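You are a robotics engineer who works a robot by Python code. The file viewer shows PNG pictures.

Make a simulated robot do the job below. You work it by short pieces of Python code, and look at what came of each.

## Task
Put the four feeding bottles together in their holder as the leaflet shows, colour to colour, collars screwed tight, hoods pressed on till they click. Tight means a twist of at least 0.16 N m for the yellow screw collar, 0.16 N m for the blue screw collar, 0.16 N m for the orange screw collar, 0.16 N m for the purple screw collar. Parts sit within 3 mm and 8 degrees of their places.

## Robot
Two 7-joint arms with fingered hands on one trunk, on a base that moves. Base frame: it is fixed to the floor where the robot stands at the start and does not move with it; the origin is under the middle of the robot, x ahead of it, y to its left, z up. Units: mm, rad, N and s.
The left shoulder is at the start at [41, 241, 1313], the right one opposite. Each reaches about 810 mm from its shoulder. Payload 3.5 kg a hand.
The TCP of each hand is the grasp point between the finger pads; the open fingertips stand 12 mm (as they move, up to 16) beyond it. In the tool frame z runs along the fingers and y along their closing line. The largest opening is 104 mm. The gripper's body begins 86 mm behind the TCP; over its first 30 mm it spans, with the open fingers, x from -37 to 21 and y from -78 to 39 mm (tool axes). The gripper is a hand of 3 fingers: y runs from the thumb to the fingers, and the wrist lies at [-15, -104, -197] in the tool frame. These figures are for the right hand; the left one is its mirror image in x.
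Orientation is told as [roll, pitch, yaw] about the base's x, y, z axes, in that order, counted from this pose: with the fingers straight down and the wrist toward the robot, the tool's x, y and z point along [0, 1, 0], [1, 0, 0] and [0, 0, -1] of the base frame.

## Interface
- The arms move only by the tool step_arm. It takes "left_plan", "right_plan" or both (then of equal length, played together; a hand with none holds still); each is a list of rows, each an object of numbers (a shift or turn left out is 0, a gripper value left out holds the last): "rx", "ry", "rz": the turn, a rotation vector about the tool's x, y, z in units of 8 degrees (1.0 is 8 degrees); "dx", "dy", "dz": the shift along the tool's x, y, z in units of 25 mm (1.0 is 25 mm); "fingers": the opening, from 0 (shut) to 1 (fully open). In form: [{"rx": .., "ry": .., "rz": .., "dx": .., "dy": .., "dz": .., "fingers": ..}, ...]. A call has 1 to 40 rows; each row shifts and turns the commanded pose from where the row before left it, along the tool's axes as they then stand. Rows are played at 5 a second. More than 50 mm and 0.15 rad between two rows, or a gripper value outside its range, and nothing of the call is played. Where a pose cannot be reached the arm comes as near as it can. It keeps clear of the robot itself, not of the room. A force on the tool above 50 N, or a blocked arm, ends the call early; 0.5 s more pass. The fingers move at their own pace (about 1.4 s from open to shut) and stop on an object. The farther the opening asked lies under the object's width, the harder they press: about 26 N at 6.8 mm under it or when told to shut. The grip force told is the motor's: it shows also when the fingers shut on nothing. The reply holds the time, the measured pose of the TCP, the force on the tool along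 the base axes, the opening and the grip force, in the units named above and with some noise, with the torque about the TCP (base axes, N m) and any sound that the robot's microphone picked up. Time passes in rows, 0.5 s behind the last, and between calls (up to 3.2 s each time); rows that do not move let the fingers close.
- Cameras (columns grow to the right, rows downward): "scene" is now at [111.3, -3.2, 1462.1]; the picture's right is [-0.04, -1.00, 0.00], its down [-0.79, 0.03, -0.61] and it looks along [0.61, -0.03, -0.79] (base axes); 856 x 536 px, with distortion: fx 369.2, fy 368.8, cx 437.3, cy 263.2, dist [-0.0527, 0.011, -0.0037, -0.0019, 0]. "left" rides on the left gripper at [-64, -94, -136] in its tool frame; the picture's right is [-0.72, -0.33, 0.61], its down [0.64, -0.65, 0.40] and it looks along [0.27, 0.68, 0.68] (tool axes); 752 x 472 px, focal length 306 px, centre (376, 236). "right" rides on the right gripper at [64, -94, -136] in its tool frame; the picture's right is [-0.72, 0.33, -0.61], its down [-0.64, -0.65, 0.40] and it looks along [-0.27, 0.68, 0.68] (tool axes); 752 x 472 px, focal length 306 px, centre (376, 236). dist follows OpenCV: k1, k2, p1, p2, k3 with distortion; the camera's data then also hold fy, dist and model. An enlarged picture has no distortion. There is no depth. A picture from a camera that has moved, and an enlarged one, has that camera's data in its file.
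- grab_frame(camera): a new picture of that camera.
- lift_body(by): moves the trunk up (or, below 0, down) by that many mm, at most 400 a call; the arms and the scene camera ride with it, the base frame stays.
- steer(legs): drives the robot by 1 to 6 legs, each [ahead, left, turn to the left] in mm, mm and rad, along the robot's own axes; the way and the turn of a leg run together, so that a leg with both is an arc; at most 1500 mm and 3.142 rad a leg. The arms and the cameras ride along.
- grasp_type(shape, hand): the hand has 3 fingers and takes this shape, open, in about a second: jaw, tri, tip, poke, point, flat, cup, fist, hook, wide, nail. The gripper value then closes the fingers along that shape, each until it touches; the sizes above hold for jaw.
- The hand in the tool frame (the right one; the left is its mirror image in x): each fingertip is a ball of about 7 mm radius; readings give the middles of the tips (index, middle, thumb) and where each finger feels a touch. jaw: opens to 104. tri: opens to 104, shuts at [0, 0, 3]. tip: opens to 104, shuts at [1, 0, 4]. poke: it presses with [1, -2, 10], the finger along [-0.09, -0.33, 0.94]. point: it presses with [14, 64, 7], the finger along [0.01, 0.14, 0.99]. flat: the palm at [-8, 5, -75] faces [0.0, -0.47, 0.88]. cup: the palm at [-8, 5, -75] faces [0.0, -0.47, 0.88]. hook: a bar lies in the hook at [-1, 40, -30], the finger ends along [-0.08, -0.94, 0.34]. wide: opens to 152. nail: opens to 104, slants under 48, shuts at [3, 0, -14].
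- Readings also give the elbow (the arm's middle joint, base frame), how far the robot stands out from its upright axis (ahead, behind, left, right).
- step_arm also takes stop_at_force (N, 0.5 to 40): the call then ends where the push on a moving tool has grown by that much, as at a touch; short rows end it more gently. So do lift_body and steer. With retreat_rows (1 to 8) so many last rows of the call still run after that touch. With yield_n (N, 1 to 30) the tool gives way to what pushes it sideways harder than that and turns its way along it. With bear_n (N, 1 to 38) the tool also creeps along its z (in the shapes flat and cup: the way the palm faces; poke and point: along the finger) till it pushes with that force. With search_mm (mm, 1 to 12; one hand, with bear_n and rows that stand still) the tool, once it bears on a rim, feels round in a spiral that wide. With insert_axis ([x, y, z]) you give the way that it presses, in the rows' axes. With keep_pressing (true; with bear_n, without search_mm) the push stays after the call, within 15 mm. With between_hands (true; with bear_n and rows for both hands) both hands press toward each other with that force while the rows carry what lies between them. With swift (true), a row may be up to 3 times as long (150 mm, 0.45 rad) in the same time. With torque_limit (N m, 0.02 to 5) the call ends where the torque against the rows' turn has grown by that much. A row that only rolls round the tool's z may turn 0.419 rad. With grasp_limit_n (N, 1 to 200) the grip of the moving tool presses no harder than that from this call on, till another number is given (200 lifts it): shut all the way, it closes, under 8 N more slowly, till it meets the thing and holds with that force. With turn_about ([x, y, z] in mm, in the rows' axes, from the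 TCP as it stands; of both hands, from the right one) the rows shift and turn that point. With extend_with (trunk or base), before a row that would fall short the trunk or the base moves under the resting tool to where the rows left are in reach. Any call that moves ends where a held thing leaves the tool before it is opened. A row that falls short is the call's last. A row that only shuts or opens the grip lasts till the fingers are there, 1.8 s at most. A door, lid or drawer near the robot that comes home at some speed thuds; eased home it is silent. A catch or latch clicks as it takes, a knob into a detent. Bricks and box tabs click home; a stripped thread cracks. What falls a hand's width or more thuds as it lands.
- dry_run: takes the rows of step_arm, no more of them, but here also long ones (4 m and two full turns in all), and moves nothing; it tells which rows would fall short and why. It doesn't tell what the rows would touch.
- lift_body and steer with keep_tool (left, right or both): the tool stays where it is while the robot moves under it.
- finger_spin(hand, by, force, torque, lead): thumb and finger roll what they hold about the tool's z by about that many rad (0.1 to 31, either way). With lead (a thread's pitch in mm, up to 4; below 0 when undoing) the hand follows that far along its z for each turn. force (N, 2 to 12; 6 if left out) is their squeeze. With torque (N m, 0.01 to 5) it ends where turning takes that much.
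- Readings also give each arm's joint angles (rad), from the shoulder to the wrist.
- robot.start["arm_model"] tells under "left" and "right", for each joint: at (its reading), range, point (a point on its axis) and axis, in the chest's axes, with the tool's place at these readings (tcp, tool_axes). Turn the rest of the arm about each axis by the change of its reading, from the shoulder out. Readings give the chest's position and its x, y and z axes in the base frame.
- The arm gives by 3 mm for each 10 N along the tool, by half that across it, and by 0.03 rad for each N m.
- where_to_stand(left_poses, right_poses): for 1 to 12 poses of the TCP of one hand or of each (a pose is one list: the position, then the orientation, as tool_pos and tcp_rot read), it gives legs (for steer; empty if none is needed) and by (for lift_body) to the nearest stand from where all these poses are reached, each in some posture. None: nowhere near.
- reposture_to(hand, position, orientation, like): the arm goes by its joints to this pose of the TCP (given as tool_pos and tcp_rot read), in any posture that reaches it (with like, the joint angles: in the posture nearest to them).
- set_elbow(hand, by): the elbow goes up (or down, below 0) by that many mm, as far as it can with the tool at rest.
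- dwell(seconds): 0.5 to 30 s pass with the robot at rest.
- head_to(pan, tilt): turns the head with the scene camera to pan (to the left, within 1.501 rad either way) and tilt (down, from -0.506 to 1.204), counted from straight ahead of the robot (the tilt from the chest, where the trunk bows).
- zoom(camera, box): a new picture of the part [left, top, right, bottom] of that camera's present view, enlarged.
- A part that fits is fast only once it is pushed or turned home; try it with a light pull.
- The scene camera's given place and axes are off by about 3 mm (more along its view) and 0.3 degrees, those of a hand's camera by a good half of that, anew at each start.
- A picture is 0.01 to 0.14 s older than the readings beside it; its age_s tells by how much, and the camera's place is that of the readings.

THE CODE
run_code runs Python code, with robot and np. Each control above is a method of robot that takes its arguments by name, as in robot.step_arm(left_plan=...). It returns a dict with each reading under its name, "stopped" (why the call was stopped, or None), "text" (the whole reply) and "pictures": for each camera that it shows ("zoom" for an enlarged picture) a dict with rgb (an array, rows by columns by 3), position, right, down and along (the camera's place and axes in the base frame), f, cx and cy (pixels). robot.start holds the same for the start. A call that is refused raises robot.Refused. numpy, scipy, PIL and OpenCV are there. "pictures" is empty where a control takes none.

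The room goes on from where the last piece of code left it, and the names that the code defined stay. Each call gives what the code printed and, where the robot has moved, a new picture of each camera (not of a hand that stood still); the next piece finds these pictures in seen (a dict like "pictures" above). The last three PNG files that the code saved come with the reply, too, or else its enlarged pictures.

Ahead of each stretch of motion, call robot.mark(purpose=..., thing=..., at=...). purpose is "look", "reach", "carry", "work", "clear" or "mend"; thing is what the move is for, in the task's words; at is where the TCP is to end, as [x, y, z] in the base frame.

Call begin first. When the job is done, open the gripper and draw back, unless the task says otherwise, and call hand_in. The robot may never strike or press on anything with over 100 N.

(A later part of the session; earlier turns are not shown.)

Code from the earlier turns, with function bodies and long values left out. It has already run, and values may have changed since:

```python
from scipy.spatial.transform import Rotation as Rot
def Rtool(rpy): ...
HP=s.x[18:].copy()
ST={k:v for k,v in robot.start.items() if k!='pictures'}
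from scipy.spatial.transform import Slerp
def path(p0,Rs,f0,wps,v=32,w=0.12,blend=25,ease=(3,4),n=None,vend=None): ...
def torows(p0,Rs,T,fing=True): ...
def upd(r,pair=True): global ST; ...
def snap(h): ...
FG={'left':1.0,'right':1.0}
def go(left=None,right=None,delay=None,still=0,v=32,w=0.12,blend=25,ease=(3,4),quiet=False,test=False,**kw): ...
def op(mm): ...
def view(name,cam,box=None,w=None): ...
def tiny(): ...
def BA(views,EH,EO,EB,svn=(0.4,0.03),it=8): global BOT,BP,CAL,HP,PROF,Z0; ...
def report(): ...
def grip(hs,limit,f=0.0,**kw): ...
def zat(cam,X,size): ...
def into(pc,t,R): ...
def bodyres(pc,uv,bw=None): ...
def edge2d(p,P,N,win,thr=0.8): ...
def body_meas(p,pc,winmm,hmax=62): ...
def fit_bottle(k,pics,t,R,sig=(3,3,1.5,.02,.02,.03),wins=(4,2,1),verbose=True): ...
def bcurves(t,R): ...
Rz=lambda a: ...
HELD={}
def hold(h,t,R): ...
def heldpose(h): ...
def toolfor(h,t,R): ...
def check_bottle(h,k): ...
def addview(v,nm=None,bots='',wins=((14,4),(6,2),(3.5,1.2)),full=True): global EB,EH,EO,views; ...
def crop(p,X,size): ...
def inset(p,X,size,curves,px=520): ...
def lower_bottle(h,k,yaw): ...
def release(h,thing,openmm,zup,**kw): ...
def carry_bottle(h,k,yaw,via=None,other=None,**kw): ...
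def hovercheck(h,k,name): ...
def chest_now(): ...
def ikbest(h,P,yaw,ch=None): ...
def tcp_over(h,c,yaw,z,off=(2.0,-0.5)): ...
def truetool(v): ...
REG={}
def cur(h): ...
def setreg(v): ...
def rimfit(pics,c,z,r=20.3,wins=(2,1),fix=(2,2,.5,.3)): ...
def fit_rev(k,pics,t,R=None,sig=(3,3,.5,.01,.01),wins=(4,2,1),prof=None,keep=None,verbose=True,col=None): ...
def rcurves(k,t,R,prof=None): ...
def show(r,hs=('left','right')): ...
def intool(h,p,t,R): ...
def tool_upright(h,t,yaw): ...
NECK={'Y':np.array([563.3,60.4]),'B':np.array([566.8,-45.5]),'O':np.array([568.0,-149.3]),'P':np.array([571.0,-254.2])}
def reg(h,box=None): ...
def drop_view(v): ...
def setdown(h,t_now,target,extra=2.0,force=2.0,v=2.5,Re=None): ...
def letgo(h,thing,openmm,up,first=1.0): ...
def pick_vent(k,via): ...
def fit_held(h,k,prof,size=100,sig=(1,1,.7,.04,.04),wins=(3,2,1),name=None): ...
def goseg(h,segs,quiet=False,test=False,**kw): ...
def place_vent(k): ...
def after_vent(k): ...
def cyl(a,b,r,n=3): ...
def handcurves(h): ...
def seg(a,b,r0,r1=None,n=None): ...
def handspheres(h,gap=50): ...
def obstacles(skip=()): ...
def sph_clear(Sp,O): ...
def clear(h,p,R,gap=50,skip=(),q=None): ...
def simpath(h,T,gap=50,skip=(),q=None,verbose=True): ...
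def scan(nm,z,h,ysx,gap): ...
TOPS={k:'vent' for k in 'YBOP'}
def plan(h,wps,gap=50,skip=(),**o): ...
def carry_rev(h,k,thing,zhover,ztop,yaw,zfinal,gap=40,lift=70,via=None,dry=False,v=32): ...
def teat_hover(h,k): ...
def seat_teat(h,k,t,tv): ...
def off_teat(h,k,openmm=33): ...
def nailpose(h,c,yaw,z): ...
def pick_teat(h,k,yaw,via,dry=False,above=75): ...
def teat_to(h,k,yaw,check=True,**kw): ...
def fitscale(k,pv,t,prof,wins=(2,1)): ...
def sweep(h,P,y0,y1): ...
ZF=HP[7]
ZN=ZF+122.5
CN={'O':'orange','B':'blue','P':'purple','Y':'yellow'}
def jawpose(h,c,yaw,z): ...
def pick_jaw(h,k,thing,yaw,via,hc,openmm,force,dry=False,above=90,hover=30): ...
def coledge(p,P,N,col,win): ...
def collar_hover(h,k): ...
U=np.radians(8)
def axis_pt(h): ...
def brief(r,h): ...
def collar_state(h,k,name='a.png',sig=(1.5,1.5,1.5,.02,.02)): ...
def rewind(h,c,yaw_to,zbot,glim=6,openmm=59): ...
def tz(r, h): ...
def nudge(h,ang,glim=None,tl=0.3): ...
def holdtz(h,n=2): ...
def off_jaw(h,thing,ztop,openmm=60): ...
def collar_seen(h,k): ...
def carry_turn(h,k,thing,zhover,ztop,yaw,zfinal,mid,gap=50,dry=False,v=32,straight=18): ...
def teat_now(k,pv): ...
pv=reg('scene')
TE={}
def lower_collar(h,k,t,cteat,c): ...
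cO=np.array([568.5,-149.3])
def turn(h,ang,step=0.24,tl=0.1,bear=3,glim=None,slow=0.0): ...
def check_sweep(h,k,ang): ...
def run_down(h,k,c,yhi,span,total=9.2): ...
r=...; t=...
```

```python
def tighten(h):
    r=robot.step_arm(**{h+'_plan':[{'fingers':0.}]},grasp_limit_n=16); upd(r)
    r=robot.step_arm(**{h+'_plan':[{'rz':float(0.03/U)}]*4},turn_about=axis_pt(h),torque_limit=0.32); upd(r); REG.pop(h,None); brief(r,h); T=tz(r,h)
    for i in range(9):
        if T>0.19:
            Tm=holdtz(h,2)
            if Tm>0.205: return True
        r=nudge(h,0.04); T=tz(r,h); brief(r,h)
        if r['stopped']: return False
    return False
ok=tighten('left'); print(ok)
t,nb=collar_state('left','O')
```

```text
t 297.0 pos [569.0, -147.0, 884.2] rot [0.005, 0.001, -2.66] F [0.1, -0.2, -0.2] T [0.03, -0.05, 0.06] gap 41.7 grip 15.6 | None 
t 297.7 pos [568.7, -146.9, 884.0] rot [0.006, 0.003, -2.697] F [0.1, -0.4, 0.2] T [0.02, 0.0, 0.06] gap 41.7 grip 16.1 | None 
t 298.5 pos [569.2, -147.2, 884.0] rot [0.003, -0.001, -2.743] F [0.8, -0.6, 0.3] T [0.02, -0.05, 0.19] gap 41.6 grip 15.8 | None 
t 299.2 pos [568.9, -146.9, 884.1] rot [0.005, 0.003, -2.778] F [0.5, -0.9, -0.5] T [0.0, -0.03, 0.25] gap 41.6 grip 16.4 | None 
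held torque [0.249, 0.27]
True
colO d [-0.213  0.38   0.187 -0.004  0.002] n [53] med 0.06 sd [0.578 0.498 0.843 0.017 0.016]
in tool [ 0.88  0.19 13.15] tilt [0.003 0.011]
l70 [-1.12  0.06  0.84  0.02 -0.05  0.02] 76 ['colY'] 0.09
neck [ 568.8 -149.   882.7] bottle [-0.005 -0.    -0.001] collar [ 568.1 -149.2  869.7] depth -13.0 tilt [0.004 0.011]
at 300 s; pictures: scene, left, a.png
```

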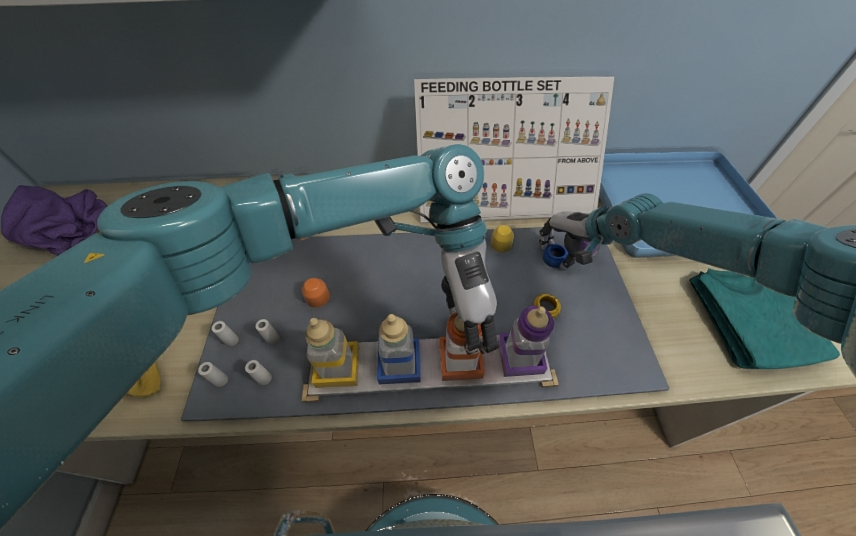

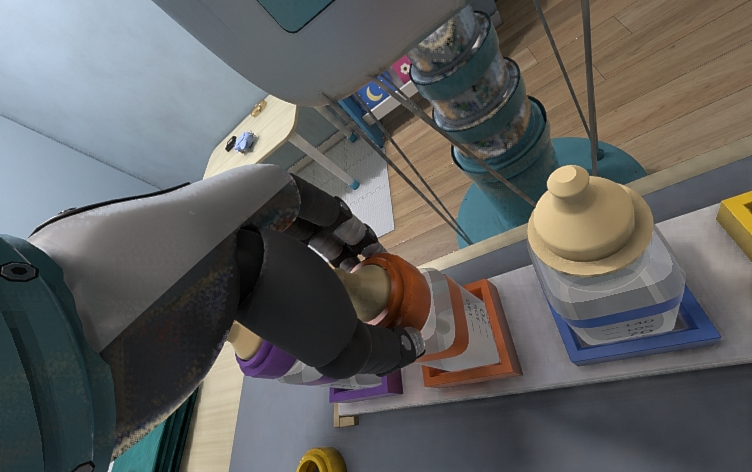

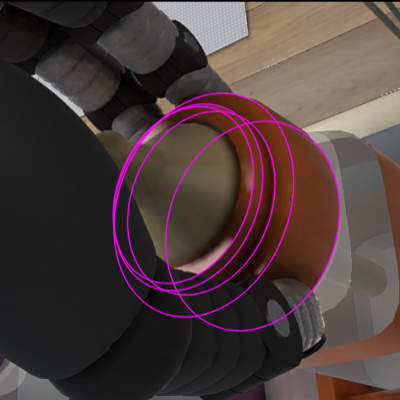

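```python
off_jaw('left','orange screw collar',ZN+68); TOPS['O']='col'; collar_seen('left','O')
W=[([650,-20,958],-2.0,None),([740,210,915],-0.9,op(58))]
plan('left',W,62,(),v=38,w=0.135)
robot.mark(purpose='clear',thing='orange screw collar',at=[740,210,915])
r=go(left=W,v=38,w=0.135,quiet=True)
pv=reg('scene')
for k in 'BY':
    TE[k]=teat_now(k,pv); tb,Rb=fit_bottle(k,[pv],np.r_[NECK[k],ZF],Rz(HP[2]),sig=(1,1,.2,.003,.003,.02),wins=(2,1),verbose=False); print(k,'teat',TE[k].round(1),'neck',(tb+Rb@[0,0,122.5]).round(1),NECK[k].round(1))
sweep('right',[*NECK['B'],888],2.95,-.6); sweep('right',[*NECK['Y'],888],2.95,-.6)
carry_turn('right','B','blue screw collar',ZN+12,ZN+57,2.85,ZN-6,[[760,-310,880],[660,-130,ZN+73]],dry=True); tiny()
```

```text
t 302.5 pos [567.6, -145.9, 952.2] rot [0.005, 0.002, -2.786] F [0.2, -0.2, 0.2] T [0.0, 0.02, -0.02] gap 61.0 grip 0.0 | None 
l71 [-0.1   1.34  0.98 -0.04 -0.03  0.05] 92 ['colY'] 0.1
colO d [ 1.027 -0.638  0.607 -0.005 -0.004] n [56] med 0.1 sd [0.251 0.444 1.11  0.024 0.022]
collar O [ 569.2 -150.1  870.4] depth -12.4 tilt [-0.004  0.005]
left ik err 0.2 elbow [ 425.  386. 1165.] q [ 1.43  0.99 -1.51  1.4   1.84 -0.84 -0.66] {'wrist': (199, 'O'), 'cuff': (159, 'O'), 'cam': (163, 'B'), 'palm': (85, 'O'), 'thumb': (35, 'O'), 'fing': (14, 'O'), 'fore': (183, 'Y')}
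18 every row is in reach
s72 [ 0.4  -0.06  0.09 -0.   -0.02 -0.01] 147 ['colY', 'hoodO', 'hoodB', 'hoodY'] 0.08
B teat [567.8 -45.7 885.3] neck [567.6 -45.6 882.7] [567.2 -45.5]
Y teat [565.6  59.8 885.3] neck [564.5  60.2 882.8] [564.2  60.1]
right [567. -46. 888.] first sweep row 7 every row is in reach
right [564.  60. 888.] first sweep row 7 right hand would fall short: row 6, 7, 8 (row 6: joint 2 at its end (1 is at the shoulder); short by 15.0 mm and 0.07 rad; another posture of the arm reaches the last pose; with extend_with the robot looks for a place from which the rows are in reach)
right ik err 0.2 elbow [ 535. -302. 1148.] q [ 1.47  0.   -1.61  1.15  2.01 -1.55 -1.73] {'wrist': (153, 'P'), 'cuff': (120, 'hoodP'), 'cam': (92, 'P'), 'palm': (66, 'hoodP'), 'thumb': (60, 'hoodP'), 'fing': (49, 'hoodY'), 'fore': (155, 'O')}
24 every row is in reach
part clears 15 B
at 307 s; pictures: scene, left, b.png, t.png
```

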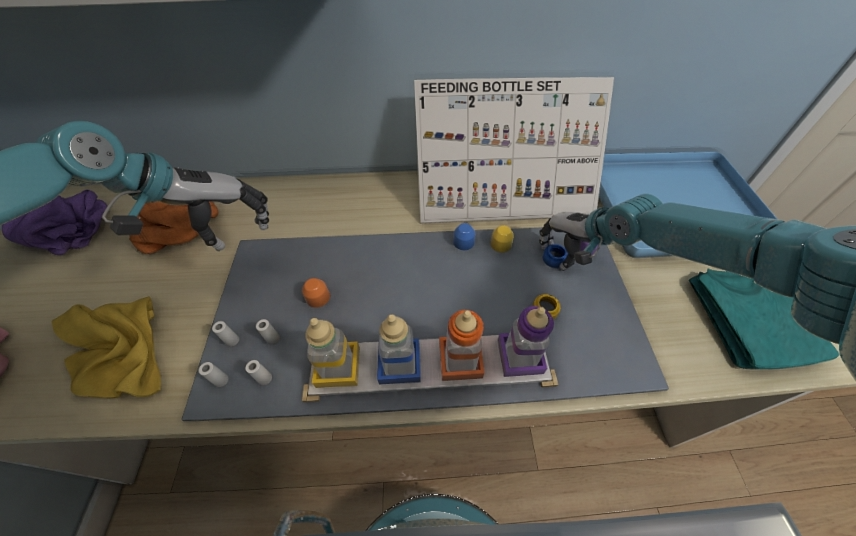

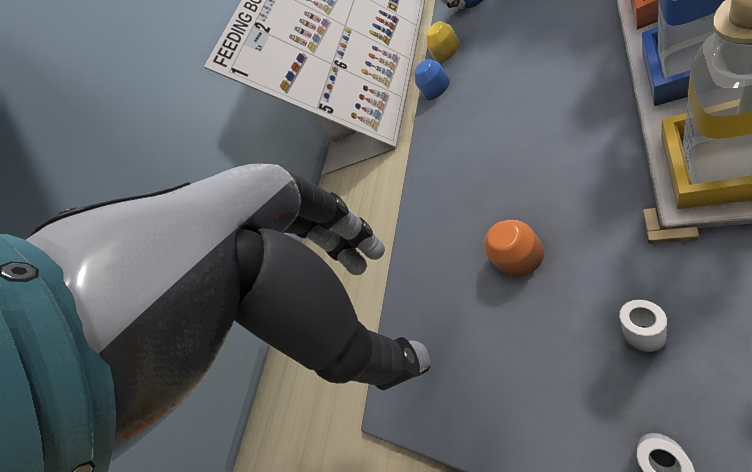

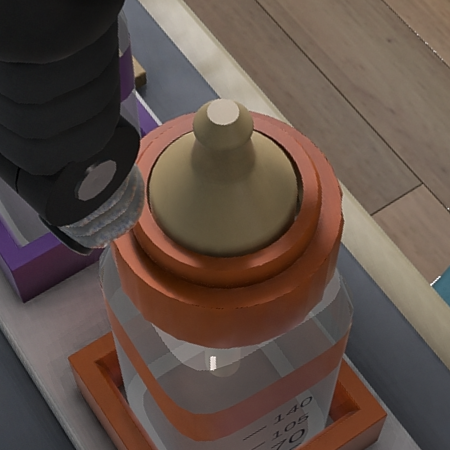

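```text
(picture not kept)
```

```python
r=carry_turn('right','B','blue screw collar',ZN+12,ZN+57,2.85,ZN-6,[[760,-310,880],[660,-130,ZN+73]])
t,Rv,nb=collar_hover('right','B'); cB=np.array([567.4,-45.5])
if np.linalg.norm(t[:2]-cB)<4 and np.linalg.norm(Rv[:2,2])<0.04:
    r,t,nb=lower_collar('right','B',t,TE['B'],cB)
```

```text
right ik err 0.2 elbow [ 535. -302. 1148.] q [ 1.47  0.   -1.61  1.15  2.01 -1.55 -1.73] {'wrist': (153, 'P'), 'cuff': (120, 'hoodP'), 'cam': (92, 'P'), 'palm': (66, 'hoodP'), 'thumb': (60, 'hoodP'), 'fing': (49, 'hoodY'), 'fore': (155, 'O')}
24 every row is in reach
part clears 15 B
t 311.8 stopped: None 
  right tool_pos: [567.9, -46.9, 908.4]; tcp_rot: [0.009, 0.01, 2.85]; contact_force: [-0.6, 0.4, -1.0]; wrist_torque: [0.01, 0.01, 0.03]; finger_gap: 41.4; grip_force: 10.6; fingertips: [[5.6, 28.6, 4.3], [-11.6, 28.2, 4.1], [-0.4, -30.9, 3.3]]; touch: [[4.1, 22.7, 4.1], [-9.7, 23.5, 4.3], [-1.6, -26.0, 2.9]]; joint angles: [1.461, 0.0, -1.597, 1.148, 2.002, -1.55, -1.728]; elbow: [535.2, -302.2, 1146.6]
colB d [ 0.94   0.52  -0.223 -0.004 -0.007] n [44] med 0.12 sd [0.272 0.291 0.32  0.017 0.014]
in tool [-2.02  0.19 15.48] tilt [-0.008  0.005]
r73 [-0.11 -0.83 -0.32  0.02 -0.03  0.03] 83 [] 0.11
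neck now [567.5 -45.8 882.8] stored [567.2 -45.5] collar-neck [ 0.82  0.18 10.25] tilt [-0.008  0.006]
t 314.2 stopped: stopped in row 9 (right hand): the force on the tool changed by as much as was asked; the commanded pose now lies on the row's line, as far along as the tool got 
  right tool_pos: [566.5, -47.4, 891.0]; tcp_rot: [0.008, 0.01, 2.85]; contact_force: [-0.1, -0.8, 1.5]; wrist_torque: [0.03, 0.02, -0.01]; finger_gap: 41.6; grip_force: 9.8; fingertips: [[5.6, 28.6, 4.3], [-11.6, 28.2, 4.1], [-0.4, -30.9, 3.3]]; touch: [[4.1, 23.3, 4.5], [-9.9, 23.6, 4.0], [-1.5, -26.5, 2.8]]; joint angles: [1.428, -0.007, -1.606, 1.124, 1.976, -1.536, -1.751]; elbow: [533.0, -300.9, 1137.5]
colB d [ 0.105  0.135  0.002  0.004 -0.003] n [38] med 0.08 sd [0.269 0.292 0.339 0.017 0.014]
in tool [-2.18  0.12 15.48] tilt [-0.009 -0.   ]
r74 [0.68 0.24 1.12 0.01 0.03 0.01] 81 [] 0.11
neck [567.7 -45.5 882.8] bottle [-0.003  0.002  0.014] collar [567.3 -45.2 875.9] depth -6.9 tilt [-0.008 -0.001]
at 314 s; pictures: scene, right, a.png
```

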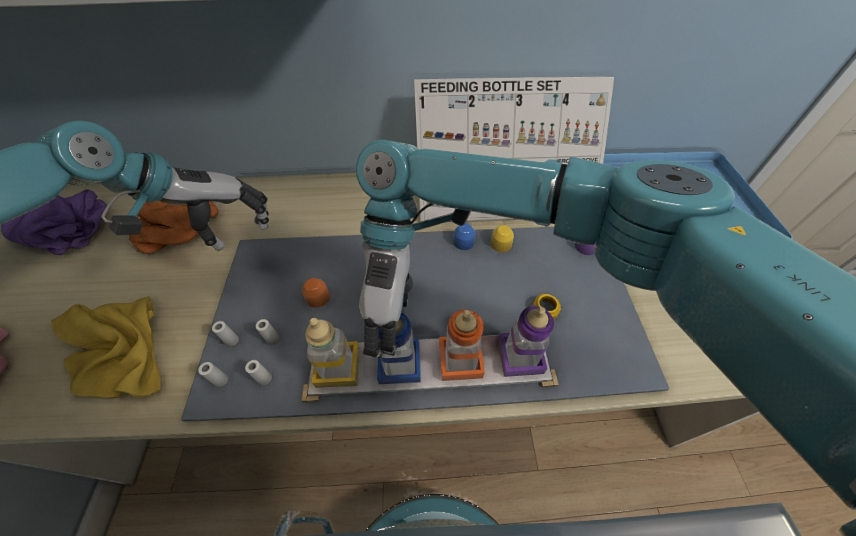

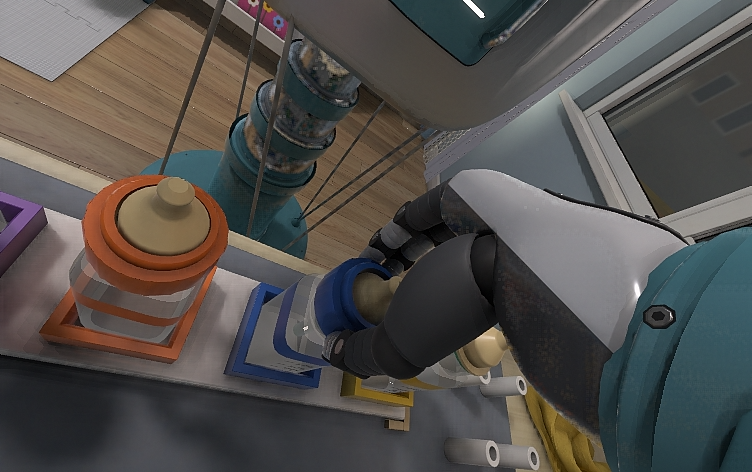

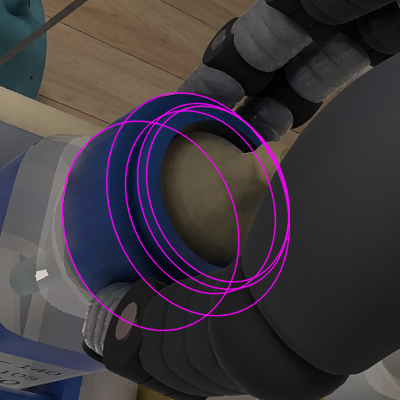

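```python
ok=False
if check_sweep('right','B',3.2):
    r,t,done=run_down('right','B',cB,2.85,3.2)
    if r['stopped'] and 'torque' in r['stopped'] and t[2]-ZN<-12 and done>8.6:
        ok=tighten('right'); t,nb=collar_state('right','B')
print(ok)
```

```text
right ik err 0.3 elbow [ 505. -300. 1068.] q [ 1.19 -0.01 -1.6   1.82  0.5  -2.01  2.  ] {'wrist': (111, 'O'), 'cuff': (75, 'O'), 'cam': (87, 'O'), 'palm': (67, 'O'), 'thumb': (11, 'O'), 'fing': (28, 'Y'), 'fore': (108, 'P')}
every row is in reach
t 317.8 pos [568.7, -42.2, 888.9] rot [-0.008, -0.014, -0.353] F [-0.8, -0.9, 3.2] T [0.01, 0.02, 0.06] gap 43.5 grip 6.2 | None 
colB d [-0.083 -0.239  0.367  0.003 -0.001] n [32] med 0.07 sd [0.56  0.496 0.769 0.018 0.016]
in tool [-2.43  0.13 15.12] tilt [-0.01  0.02]
r75 [-1.36  0.24 -1.27 -0.04 -0.04  0.06] 78 ['hoodO', 'hoodB'] 0.1
neck [567.3 -44.7 882.8] bottle [-0.002 -0.003 -0.01 ] collar [567.7 -45.3 873.6] depth -9.2 tilt [-0.009  0.019]
turned 3.2
t 323.1 pos [565.6, -47.0, 884.3] rot [0.003, -0.004, 2.849] F [-0.7, -0.1, -1.0] T [0.0, 0.01, 0.0] gap 43.5 grip 5.8 | None 
  touch [[5.4, 23.3, 4.5], [-9.6, 22.8, 3.6], [-0.6, -25.4, 3.1]]
t 326.6 pos [568.9, -42.1, 884.6] rot [0.012, -0.001, -0.351] F [0.2, 0.7, 1.8] T [-0.05, -0.04, 0.03] gap 42.9 grip 5.7 | None 
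colB d [ 0.289 -0.81   2.096 -0.    -0.01 ] n [36] med 0.09 sd [0.546 0.472 0.747 0.018 0.015]
in tool [-2.94  0.25 12.2 ] tilt [-0.013 -0.009]
r76 [-0.72 -0.25 -0.51  0.08 -0.06 -0.06] 85 ['hoodO', 'hoodB'] 0.14
neck [566.9 -45.2 882.8] bottle [ 0.002 -0.006 -0.011] collar [567.5 -45.5 871.5] depth -11.2 tilt [-0.013 -0.01 ]
turned 6.4
t 331.5 pos [566.6, -47.3, 884.4] rot [0.012, -0.001, 2.852] F [0.2, 0.0, 0.9] T [0.0, 0.01, 0.0] gap 44.2 grip 6.0 | None 
  touch [[4.9, 23.5, 4.2], [-10.1, 23.6, 4.0], [-2.2, -25.8, 3.3]]
t 335.5 pos [569.4, -41.9, 883.3] rot [0.004, -0.003, -0.033] F [0.0, 1.3, 0.5] T [0.03, 0.02, -0.01] gap 43.6 grip 6.2 | stopped in row 18 (right hand): the torque grew by the amount asked; the commanded pose is now the measured one 
colB d [ 0.245 -1.128  2.099  0.004 -0.009] n [32] med 0.09 sd [0.666 0.371 0.784 0.018 0.015]
in tool [-3.41e+00 -1.00e-02  1.22e+01] tilt [-0.009 -0.007]
r77 [-0.33  0.2  -0.44  0.09 -0.08  0.02] 98 ['hoodO'] 0.09
neck [566.9 -45.3 882.8] bottle [-0.001 -0.003  0.033] collar [567.8 -46.2 869.6] depth -13.2 tilt [-0.01  -0.008]
turned 9.29
t 337.5 pos [569.1, -42.1, 881.5] rot [0.004, -0.002, -0.153] F [0.6, -0.1, 0.1] T [-0.02, -0.08, 0.02] gap 40.7 grip 16.1 | None 
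t 338.2 pos [569.0, -42.5, 881.6] rot [0.003, 0.002, -0.191] F [1.8, -0.1, 0.6] T [0.01, -0.08, 0.05] gap 40.7 grip 16.1 | None 
t 339.0 pos [569.2, -42.5, 881.5] rot [0.004, -0.002, -0.23] F [0.8, 0.8, 0.7] T [-0.01, -0.05, 0.07] gap 40.7 grip 16.2 | None 
t 339.7 pos [569.2, -42.2, 881.7] rot [0.006, -0.003, -0.269] F [0.4, 0.1, -0.1] T [-0.02, -0.02, 0.18] gap 40.1 grip 15.9 | None 
t 340.3 pos [569.1, -42.4, 882.6] rot [0.002, 0.002, -0.301] F [0.2, 1.1, 1.1] T [0.0, -0.07, 0.25] gap 40.1 grip 15.7 | None 
held torque [0.288, 0.311]
colB d [-0.106 -1.154  0.277  0.005 -0.   ] n [31] med 0.04 sd [0.569 0.469 0.751 0.018 0.015]
in tool [-4.54  0.23 11.92] tilt [-0.01 -0.01]
r78 [ 0.05  0.05 -0.61 -0.03 -0.01  0.05] 86 ['hoodO', 'hoodB'] 0.13
neck [567.5 -47.  882.8] bottle [ 0.015 -0.004 -0.011] collar [567.8 -47.3 870.2] depth -12.5 tilt [-0.01  -0.011]
True
at 341 s; pictures: scene, right, a.png
```

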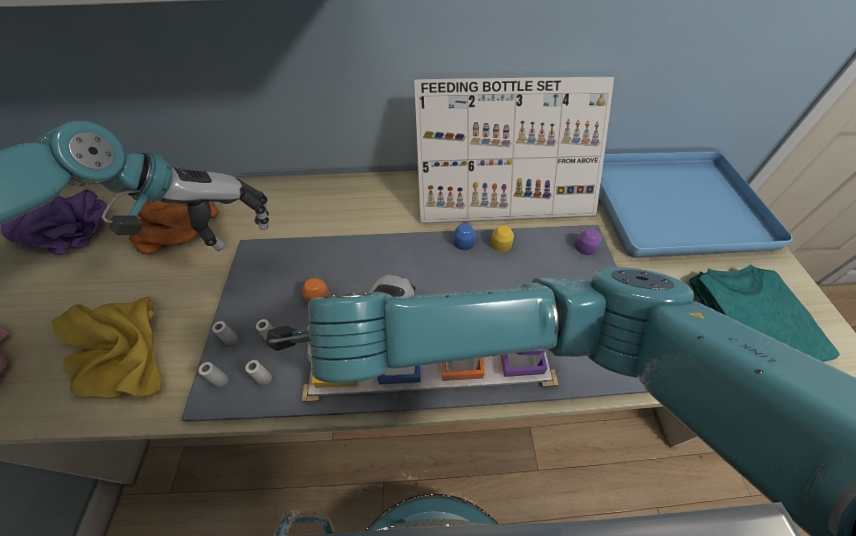

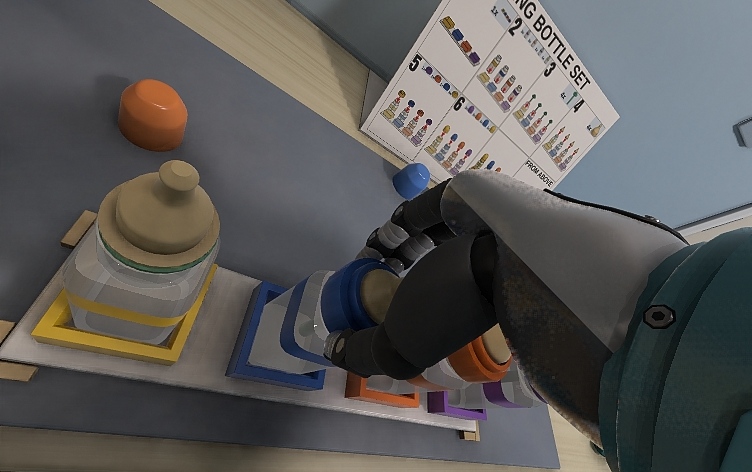

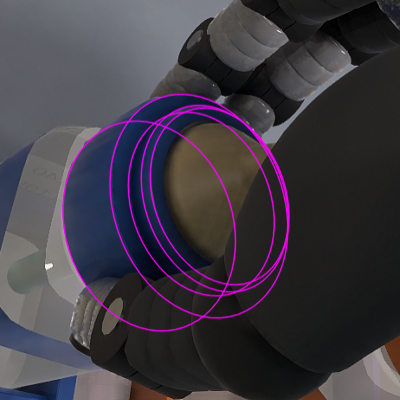

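```python
off_jaw('right','blue screw collar',ZN+68); TOPS['B']='col'; collar_seen('right','B')
p,R=cur('right')
for y in (0.7,0.9):
    pick_jaw('right','colY','yellow screw collar',y,[([640,-120,957],0.1,None),([668,-270,930],y-.15,None)],11.8,60,10,dry=True,above=110)
```

```text
t 343.5 pos [569.0, -42.0, 951.5] rot [0.004, 0.001, -0.31] F [0.0, 0.2, 0.3] T [0.0, -0.02, -0.03] gap 60.6 grip 0.0 | None 
r79 [ 0.08 -0.05  0.47  0.02  0.08 -0.04] 93 ['hoodO', 'hoodB'] 0.09
colB d [ 0.365  0.135 -0.695 -0.006 -0.001] n [53] med 0.06 sd [0.36  0.438 0.746 0.024 0.021]
collar B [567.6 -45.4 869.1] depth -13.7 tilt [-0.001  0.006]
right ik err 0.1 elbow [ 425. -552. 1121.] q [ 1.25  0.91 -1.83  1.61  0.99 -0.36  0.33] {'wrist': (91, 'P'), 'cuff': (71, 'P'), 'cam': (41, 'P'), 'palm': (66, 'P'), 'thumb': (19, 'B'), 'fing': (38, 'B'), 'fore': (93, 'P')}
16 every row is in reach
right ik err 0.2 elbow [ 430. -548. 1122.] q [ 1.27  0.89 -1.84  1.52  1.54 -0.35 -0.35] {'wrist': (105, 'P'), 'cuff': (82, 'P'), 'cam': (63, 'P'), 'palm': (68, 'P'), 'thumb': (19, 'B'), 'fing': (37, 'B'), 'fore': (107, 'P')}
18 every row is in reach
at 344 s; pictures: scene, right, b.png
```

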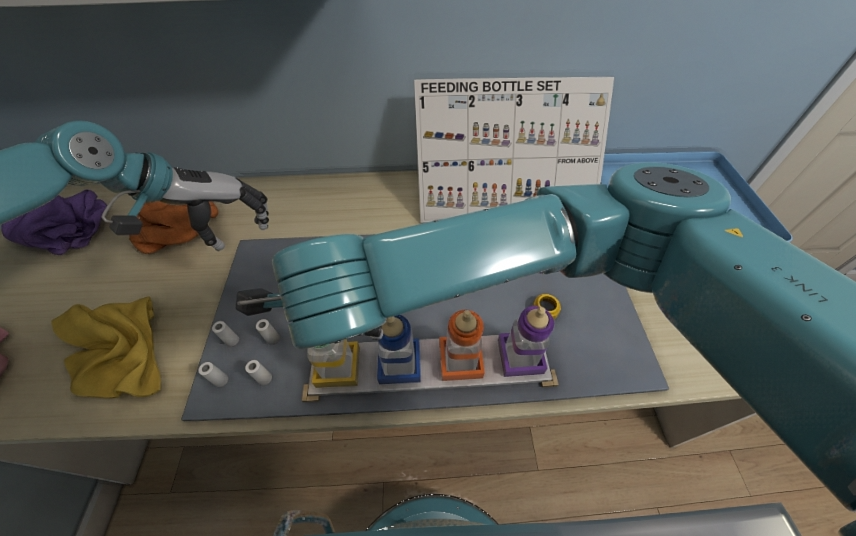

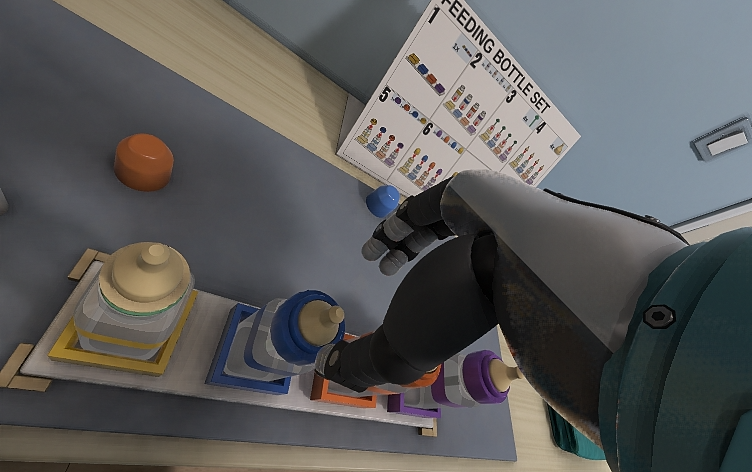

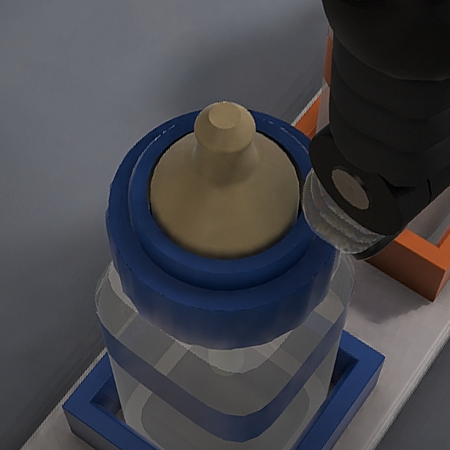

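```python
y=0.8
ok=pick_jaw('right','colY','yellow screw collar',y,[([640,-120,957],0.1,None),([668,-270,930],y-.15,None)],11.8,60,10,above=110); print(ok)
p,R=cur('right')
for yh in (2.45,2.6):
    carry_turn('right','Y','yellow screw collar',ZN+12,ZN+57,yh,ZN-6,[[672,-290,915],[640,-20,ZN+73]],dry=True,straight=70)
def sweep2(h,P,y0,y1,mid):
    p,R=cur(h); T=path(p,R,1,mid+[(np.array(P)+[0,0,68],y0,None)],v=120,w=.4,ease=(0,0)); n0=len(T); ys=np.arange(y0,y1,-.15); T+=[(np.array(P,float),Rtool([0,0,y]),1) for y in ys]
    print('first sweep row',n0+1,'last',len(T),'yaw',ys[-1].round(2),robot.dry_run(**{h+'_plan':torows(p,R,T,False)})['text'].split('\n')[0][:330])
sweep2('right',[*NECK['Y'],885],2.5,-1.0,[([672,-290,915],1.0,None)])
```

```text
right ik err 0.3 elbow [ 429. -550. 1124.] q [ 1.28  0.9  -1.86  1.57  1.26 -0.33  0.01] {'wrist': (98, 'P'), 'cuff': (76, 'P'), 'cam': (52, 'P'), 'palm': (67, 'P'), 'thumb': (19, 'B'), 'fing': (37, 'B'), 'fore': (100, 'P')}
17 every row is in reach
t 347.2 stopped: None 
  right tool_pos: [667.5, -321.4, 795.3]; tcp_rot: [-0.003, 0.0, 0.798]; contact_force: [0.6, 0.3, -0.1]; wrist_torque: [0.01, 0.01, 0.0]; finger_gap: 60.6; grip_force: 0.0; fingertips: [[6.0, 36.6, 4.3], [-9.9, 36.5, 3.5], [-0.6, -39.0, 2.5]]; joint angles: [1.335, 0.951, -1.843, 1.66, 1.241, -0.398, 0.049]; elbow: [424.1, -559.0, 1139.1]
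r80 [-0.18 -0.39  0.88  0.06 -0.02  0.01] 38 ['colY', 'hoodB'] 0.08
colY d [ 0.069  0.032 -0.013 -0.002 -0.   ] n [91] med 0.06 sd [0.155 0.118 0.177 0.009 0.008]
hover [ 0.5 -1.6 31. ]
before grip [-1.9 -1.3 14.5]
t 350.3 stopped: None 
  right tool_pos: [667.7, -319.6, 762.9]; tcp_rot: [0.0, -0.002, 0.798]; contact_force: [-0.3, -0.2, -0.1]; mean force: [-0.26, -0.03, -0.03]; wrist_torque: [0.0, 0.03, -0.03]; finger_gap: 43.4; grip_force: 10.0; fingertips: [[6.4, 28.3, 4.0], [-10.5, 28.0, 4.1], [0.4, -31.1, 2.6]]; touch: [[5.1, 23.3, 3.3], [-8.5, 23.3, 4.0], [-1.5, -26.0, 3.4]]; joint angles: [1.299, 0.897, -1.89, 1.573, 1.25, -0.312, 0.035]; elbow: [433.7, -548.7, 1124.5]
colY d [ 1.063  1.035 -0.081 -0.013  0.003] n [59] med 0.07 sd [0.524 0.267 0.511 0.018 0.02 ]
in tool [-1.98  0.16 14.55] tilt [0.003 0.013]
True
right ik err 0.2 elbow [ 522. -238. 1151.] q [ 1.47 -0.22 -1.65  0.93  2.08 -1.28 -1.43] {'wrist': (102, 'P'), 'cuff': (78, 'P'), 'cam': (54, 'P'), 'palm': (68, 'P'), 'thumb': (51, 'B'), 'fing': (50, 'B'), 'fore': (104, 'P')}
22 every row is in reach
part clears 18 Y
right ik err 0.2 elbow [ 514. -214. 1153.] q [ 1.47 -0.3  -1.65  0.78  2.1  -1.41 -1.61] {'wrist': (102, 'P'), 'cuff': (78, 'P'), 'cam': (54, 'P'), 'palm': (68, 'P'), 'thumb': (57, 'B'), 'fing': (47, 'B'), 'fore': (104, 'P')}
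22 every row is in reach
part clears 18 Y
first sweep row 7 last 30 yaw -0.95 right hand would fall short: row 28, 29, 30 (row 28: joint 2 at its end (1 is at the shoulder); short by 1.0 mm and 0.157 rad; no clear posture reaches the last pose from here; it does with the base 71.0 mm ahead and 71.0 to the left; it does with the tool turned by [0.209, 0.157, 0.0] rad about the base axes; with extend_with t
at 350 s; pictures: scene, right, a.png
```

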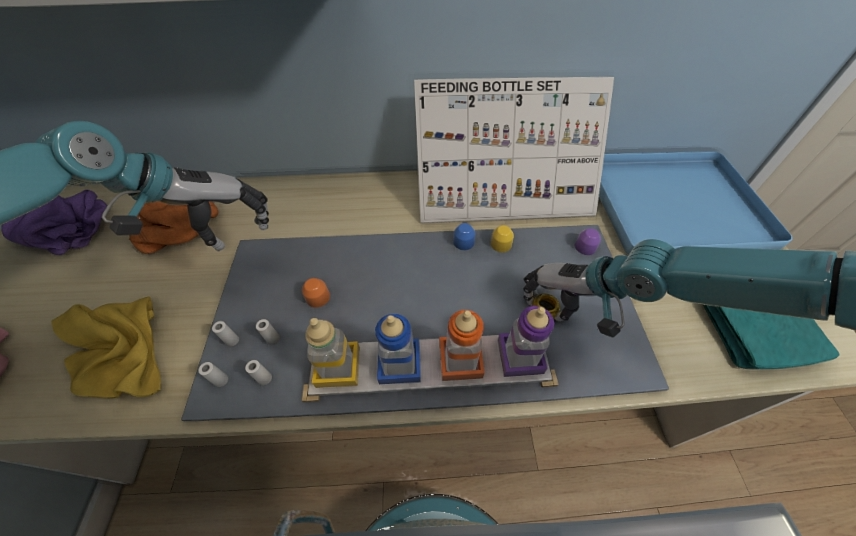

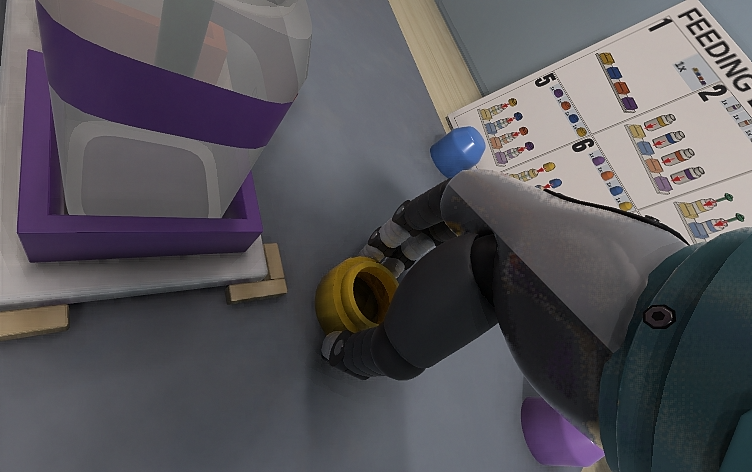

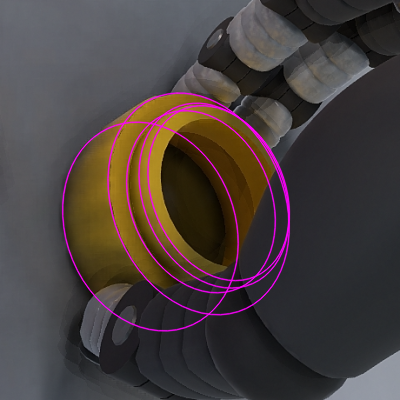

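```python
r=carry_turn('right','Y','yellow screw collar',ZN+12,ZN+57,2.3,ZN-6,[[672,-290,915],[640,-20,ZN+73]],straight=70)
t,Rv,nb=collar_hover('right','Y'); cY=np.array([564.4,60.1])
if np.linalg.norm(t[:2]-cY)<4 and np.linalg.norm(Rv[:2,2])<0.04:
    r,t,nb=lower_collar('right','Y',t,TE['Y'],cY)
```

```text
right ik err 0.2 elbow [ 528. -260. 1150.] q [ 1.47 -0.14 -1.65  1.07  2.04 -1.16 -1.25] {'wrist': (102, 'P'), 'cuff': (78, 'P'), 'cam': (54, 'P'), 'palm': (68, 'P'), 'thumb': (44, 'B'), 'fing': (52, 'B'), 'fore': (104, 'P')}
22 every row is in reach
part clears 19 Y
t 355.0 stopped: None 
  right tool_pos: [562.3, 59.1, 908.9]; tcp_rot: [0.012, -0.014, 2.3]; contact_force: [0.3, -0.1, -0.8]; wrist_torque: [-0.02, -0.03, -0.01]; finger_gap: 42.6; grip_force: 9.9; fingertips: [[6.3, 27.2, 4.6], [-10.5, 28.0, 4.1], [1.1, -31.3, 2.8]]; touch: [[4.8, 23.0, 3.8], [-9.2, 22.9, 3.9], [-0.3, -26.0, 3.7]]; joint angles: [1.461, -0.145, -1.628, 1.065, 2.011, -1.176, -1.237]; elbow: [529.5, -256.0, 1146.5]
colY d [ 0.527 -0.265 -0.142  0.005  0.005] n [65] med 0.16 sd [0.198 0.325 0.329 0.015 0.015]
in tool [-2.2  -0.39 14.68] tilt [ 0.006 -0.002]
r81 [ 0.62  0.46  0.   -0.    0.02 -0.04] 49 [] 0.05
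neck now [564.5  59.9 882.7] stored [564.2  60.1] collar-neck [ 0.21 -0.57 10.86] tilt [ 0.005 -0.003]
t 357.4 stopped: stopped in row 9 (right hand): the force on the tool changed by as much as was asked; the commanded pose now lies on the row's line, as far along as the tool got 
  right tool_pos: [561.8, 59.8, 890.2]; tcp_rot: [0.01, -0.012, 2.3]; contact_force: [0.0, -0.6, 0.4]; wrist_torque: [-0.01, -0.04, 0.01]; finger_gap: 42.6; grip_force: 9.9; fingertips: [[6.3, 27.2, 4.6], [-10.5, 28.0, 4.1], [0.6, -30.6, 3.0]]; touch: [[4.8, 23.6, 3.6], [-8.9, 22.7, 4.3], [-0.3, -26.5, 3.1]]; joint angles: [1.424, -0.157, -1.635, 1.031, 1.988, -1.166, -1.265]; elbow: [521.5, -254.2, 1136.9]
colY d [ 0.291  0.342  0.015 -0.004  0.003] n [60] med 0.08 sd [0.199 0.315 0.333 0.014 0.015]
in tool [-2.64 -0.33 14.66] tilt [0.007 0.003]
r82 [ 0.24 -0.08  0.46  0.03  0.   -0.03] 45 [] 0.07
neck [564.7  60.6 882.8] bottle [0.001 0.004 0.018] collar [564.6  60.7 876. ] depth -6.8 tilt [0.007 0.002]
at 357 s; pictures: scene, right, a.png
```

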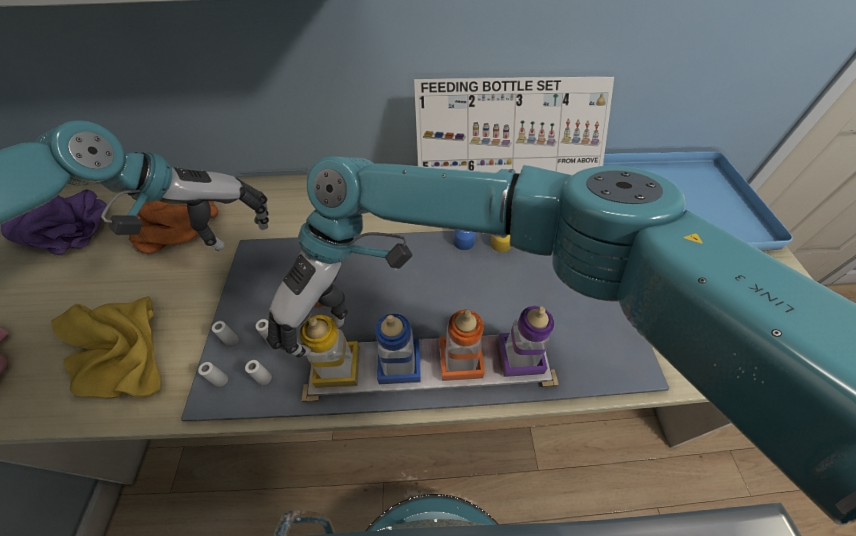

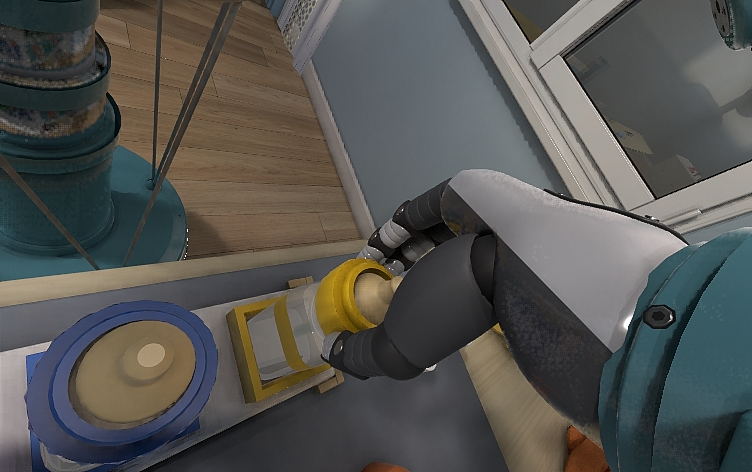

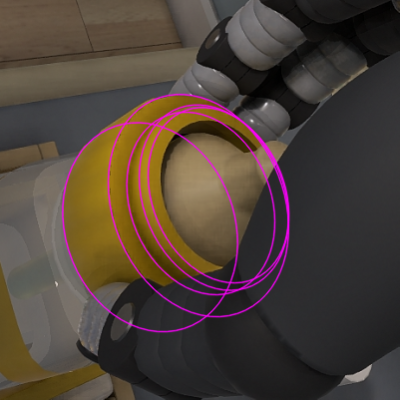

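```python
def tighten(h):
    r=robot.step_arm(**{h+'_plan':[{'fingers':0.}]},grasp_limit_n=16); upd(r)
    r=robot.step_arm(**{h+'_plan':[{'rz':float(0.03/U)}]*5},turn_about=axis_pt(h),torque_limit=0.3); upd(r); REG.pop(h,None); brief(r,h); T=tz(r,h)
    for i in range(9):
        if T>0.19:
            Tm=holdtz(h,2)
            if Tm>0.205: return True
        r=nudge(h,0.04 if T<0.14 else 0.03); T=tz(r,h); brief(r,h)
        if r['stopped']: return False
    return False
ok=False
if check_sweep('right','Y',2.5):
    r,t,done=run_down('right','Y',cY,2.3,2.5)
    if r['stopped'] and 'torque' in r['stopped'] and t[2]-ZN<-12 and done>8.6:
        ok=tighten('right'); t,nb=collar_state('right','Y')
print(ok)
```

```text
right ik err 0.3 elbow [ 505. -208. 1130.] q [ 1.4  -0.33 -1.78  1.46  0.75 -1.72  2.03] {'wrist': (109, 'B'), 'cuff': (73, 'B'), 'cam': (85, 'B'), 'palm': (67, 'B'), 'thumb': (13, 'B'), 'fing': (53, 'B'), 'fore': (110, 'B')}
every row is in reach
t 360.2 pos [566.6, 64.7, 888.0] rot [0.007, 0.012, -0.196] F [0.4, 0.2, 1.6] T [-0.03, -0.04, 0.06] gap 43.9 grip 5.9 | None 
colY d [-0.281 -0.363  0.435  0.001 -0.012] n [60] med 0.1 sd [0.55  0.369 0.731 0.017 0.015]
in tool [-3.05 -0.54 14.22] tilt [ 0.008 -0.006]
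r83 [-0.16 -0.76  1.08  0.07 -0.03  0.02] 72 ['hoodO'] 0.06
neck [564.5  60.7 882.8] bottle [-0.008 -0.006 -0.015] collar [564.6  60.8 874.5] depth -8.2 tilt [ 0.007 -0.007]
turned 2.5
t 365.2 pos [561.3, 57.5, 887.3] rot [0.013, -0.002, 2.297] F [0.1, -0.2, -0.2] T [0.01, -0.01, 0.0] gap 42.6 grip 6.0 | None 
  touch [[4.9, 21.2, 4.3], [-10.1, 22.6, 4.0], [-0.9, -26.4, 3.4]]
t 368.0 pos [564.9, 63.9, 886.3] rot [-0.004, -0.002, -0.2] F [1.4, 0.3, 4.0] T [-0.02, -0.03, 0.01] gap 42.2 grip 6.1 | None 
colY d [-0.798 -1.972  1.162  0.003 -0.014] n [60] med 0.07 sd [0.55  0.38  0.685 0.017 0.016]
in tool [-4.39 -0.69 13.14] tilt [-0.018  0.   ]
r84 [ 0.68  0.61 -1.09  0.   -0.02 -0.1 ] 78 ['hoodO'] 0.1
neck [563.1  58.4 882.7] bottle [ 0.014 -0.018 -0.004] collar [563.2  58.1 872.8] depth -9.9 tilt [-0.017  0.001]
turned 4.99
t 372.4 pos [561.0, 58.3, 884.0] rot [0.014, -0.008, 2.294] F [0.3, -0.3, -0.7] T [-0.04, 0.02, -0.01] gap 44.6 grip 6.4 | None 
  touch [[4.0, 23.3, 3.7], [-12.1, 23.4, 4.3], [-0.2, -25.8, 2.7]]
t 375.3 pos [566.5, 63.7, 883.8] rot [-0.001, 0.002, -0.198] F [1.2, 0.5, 3.5] T [-0.02, -0.02, 0.03] gap 43.4 grip 6.1 | None 
colY d [-0.201 -1.649  1.449  0.002 -0.009] n [59] med 0.1 sd [0.559 0.384 0.72  0.016 0.015]
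in tool [-3.96 -0.18 12.85] tilt [-0.005 -0.001]
r85 [-0.63 -0.2   0.44  0.11 -0.09 -0.08] 74 ['hoodO'] 0.11
neck [564.3  58.8 882.8] bottle [ 0.009 -0.008 -0.011] collar [564.8  58.5 871. ] depth -11.8 tilt [-0.005 -0.002]
turned 7.49
t 379.8 pos [560.0, 57.8, 884.6] rot [0.009, -0.007, 2.297] F [0.2, 0.4, 0.4] T [-0.04, -0.04, 0.01] gap 45.4 grip 6.2 | None 
  touch [[3.4, 23.1, 3.7], [-10.2, 25.2, 3.7], [-0.1, -26.7, 3.2]]
t 383.4 pos [562.5, 61.7, 883.1] rot [0.002, 0.002, 0.241] F [0.8, 0.0, 0.9] T [0.02, -0.02, 0.07] gap 43.6 grip 5.5 | stopped in row 15 (right hand): the torque grew by the amount asked; the commanded pose is now the measured one 
colY d [-0.155  0.15  -0.099 -0.    -0.001] n [6] med 0.05 sd [1.05  0.468 1.133 0.02  0.02 ]
in tool [-2.12 -0.41 14.4 ] tilt [ 0.001 -0.003]
r86 [-0.61  1.06 -0.35 -0.05 -0.03  0.02] 59 ['hoodO'] 0.07
neck [565.2  58.9 882.8] bottle [0.007 0.007 0.013] collar [562.4  59.9 868.5] depth -14.2 tilt [ 0.002 -0.003]
turned 9.54
t 386.0 pos [562.9, 62.2, 883.1] rot [0.0, -0.001, 0.093] F [1.4, 0.0, 1.8] T [-0.03, 0.0, 0.1] gap 35.8 grip 16.2 | None 
t 386.6 pos [563.3, 63.4, 883.3] rot [0.005, -0.004, 0.059] F [0.4, 0.7, 3.1] T [-0.03, -0.02, 0.13] gap 34.5 grip 16.0 | None 
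t 387.3 pos [563.5, 63.1, 883.6] rot [0.009, 0.003, 0.015] F [1.4, 2.0, 2.4] T [-0.05, -0.03, 0.14] gap 34.3 grip 16.0 | None 
t 388.2 pos [563.6, 63.0, 883.6] rot [0.0, 0.001, -0.015] F [0.7, 1.4, 2.4] T [0.01, -0.08, 0.15] gap 34.3 grip 16.2 | None 
t 388.8 pos [563.7, 63.7, 883.5] rot [0.001, -0.004, -0.05] F [2.1, 0.7, 2.3] T [-0.01, -0.05, 0.18] gap 33.7 grip 16.3 | None 
t 389.7 pos [563.7, 63.3, 883.8] rot [0.002, 0.001, -0.086] F [1.6, 1.2, 3.2] T [-0.03, -0.06, 0.02] gap 31.4 grip 15.5 | None 
t 390.5 pos [563.3, 63.3, 884.6] rot [0.001, 0.001, -0.126] F [1.6, 3.4, 5.0] T [-0.04, -0.08, 0.02] gap 26.5 grip 15.7 | None 
t 391.3 pos [563.5, 63.8, 884.7] rot [0.002, -0.002, -0.166] F [1.4, 2.6, 5.5] T [-0.07, -0.1, 0.05] gap 26.2 grip 15.7 | None 
t 392.0 pos [564.4, 64.3, 883.7] rot [0.003, -0.001, -0.206] F [1.2, 2.2, 4.7] T [-0.08, -0.1, 0.04] gap 26.1 grip 16.4 | None 
t 392.8 pos [564.5, 64.2, 883.6] rot [0.005, -0.001, -0.247] F [3.3, 2.3, 3.7] T [-0.06, -0.12, 0.05] gap 26.7 grip 16.2 | None 
colY d [-0.169 -0.058 -0.203  0.    -0.   ] n [4] med 0.06 sd [1.062 0.724 1.062 0.02  0.02 ]
in tool [-2.22 -0.56 14.6 ] tilt [-0.002 -0.005]
r87 [ 0.83 -0.17 -0.49  0.03  0.01 -0.02] 76 ['hoodO'] 0.09
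neck [564.7  58.8 882.8] bottle [-0.002  0.004  0.036] collar [562.8  61.6 869.6] depth -13.2 tilt [-0.002 -0.005]
False
at 393 s; pictures: scene, right, a.png
```

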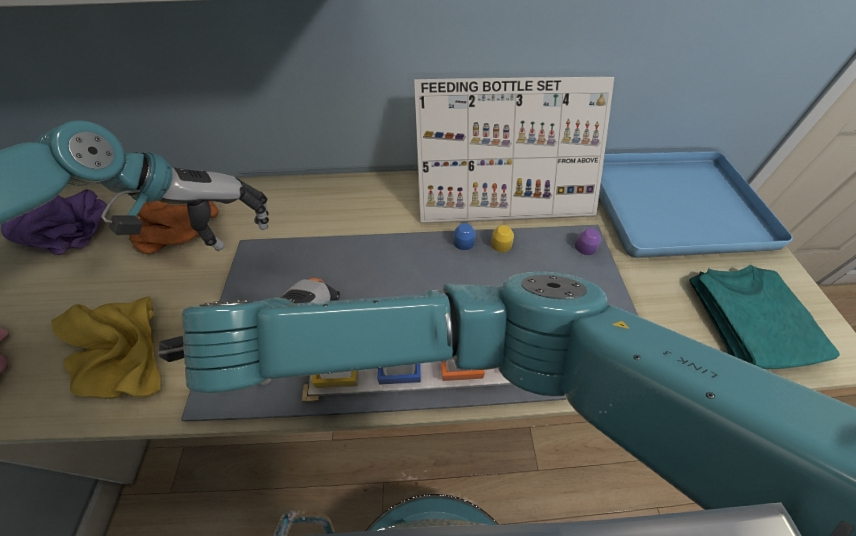

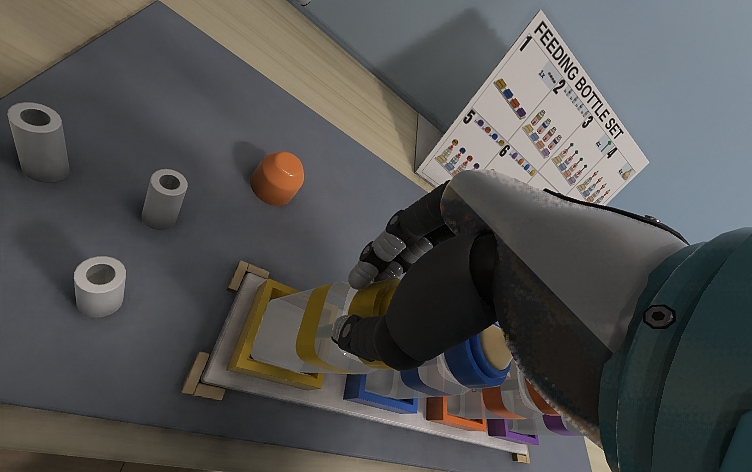

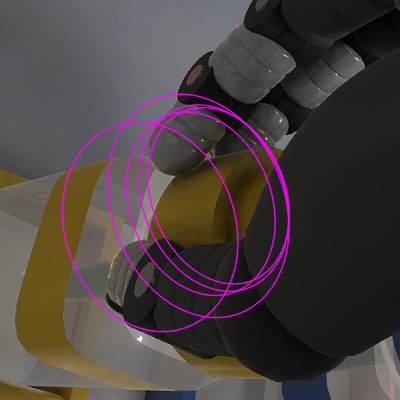

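```python
print(ST.keys())
print(cur('right'))
```

```text
dict_keys(['stopped', 'text', 'clock', 'left_tool_pos', 'left_tcp_rot', 'left_contact_force', 'left_wrist_torque', 'left_finger_gap', 'left_grip_force', 'left_shape', 'left_fingertips', 'left_joint angles', 'left_elbow', 'right_tool_pos', 'right_tcp_rot', 'right_contact_force', 'right_wrist_torque', 'right_finger_gap', 'right_grip_force', 'right_shape', 'right_fingertips', 'right_joint angles', 'right_elbow', 'trunk travel left (down, up)', 'robot x, y, heading', 'stands out', 'chest position', 'chest axes', 'head pan, tilt', 'arm_model', "left joints allow a turn about the tool's z of", "right joints allow a turn about the tool's z of", 'left_mean force', 'left_touch', 'right_mean force', 'right_touch', 'stopped in row 7 (right hand)', 'stopped in row 8 (left hand)', 'stopped in row 7 (left hand)', 'stopped in row 9 (left hand)', 'stopped in row 5 (left hand)', 'stopped in row 6 (left hand)', 'stopped in row 10 (right hand)', 'stopped in row 9 (right hand)', 'stopped in row 17 (left hand)', 'stopped in row 18 (right hand)', 'stopped in row 15 (right hand)'])
(array([563.89897412,  63.53552854, 884.18282616]), array([[ 2.45357793e-01,  9.69431095e-01,  1.70431318e-03],
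       [ 9.69417344e-01, -2.45363415e-01,  5.17765466e-03],
       [ 5.43755553e-03,  3.81812835e-04, -9.99985143e-01]]))
at 393 s; pictures: none, as the robot has not moved
```

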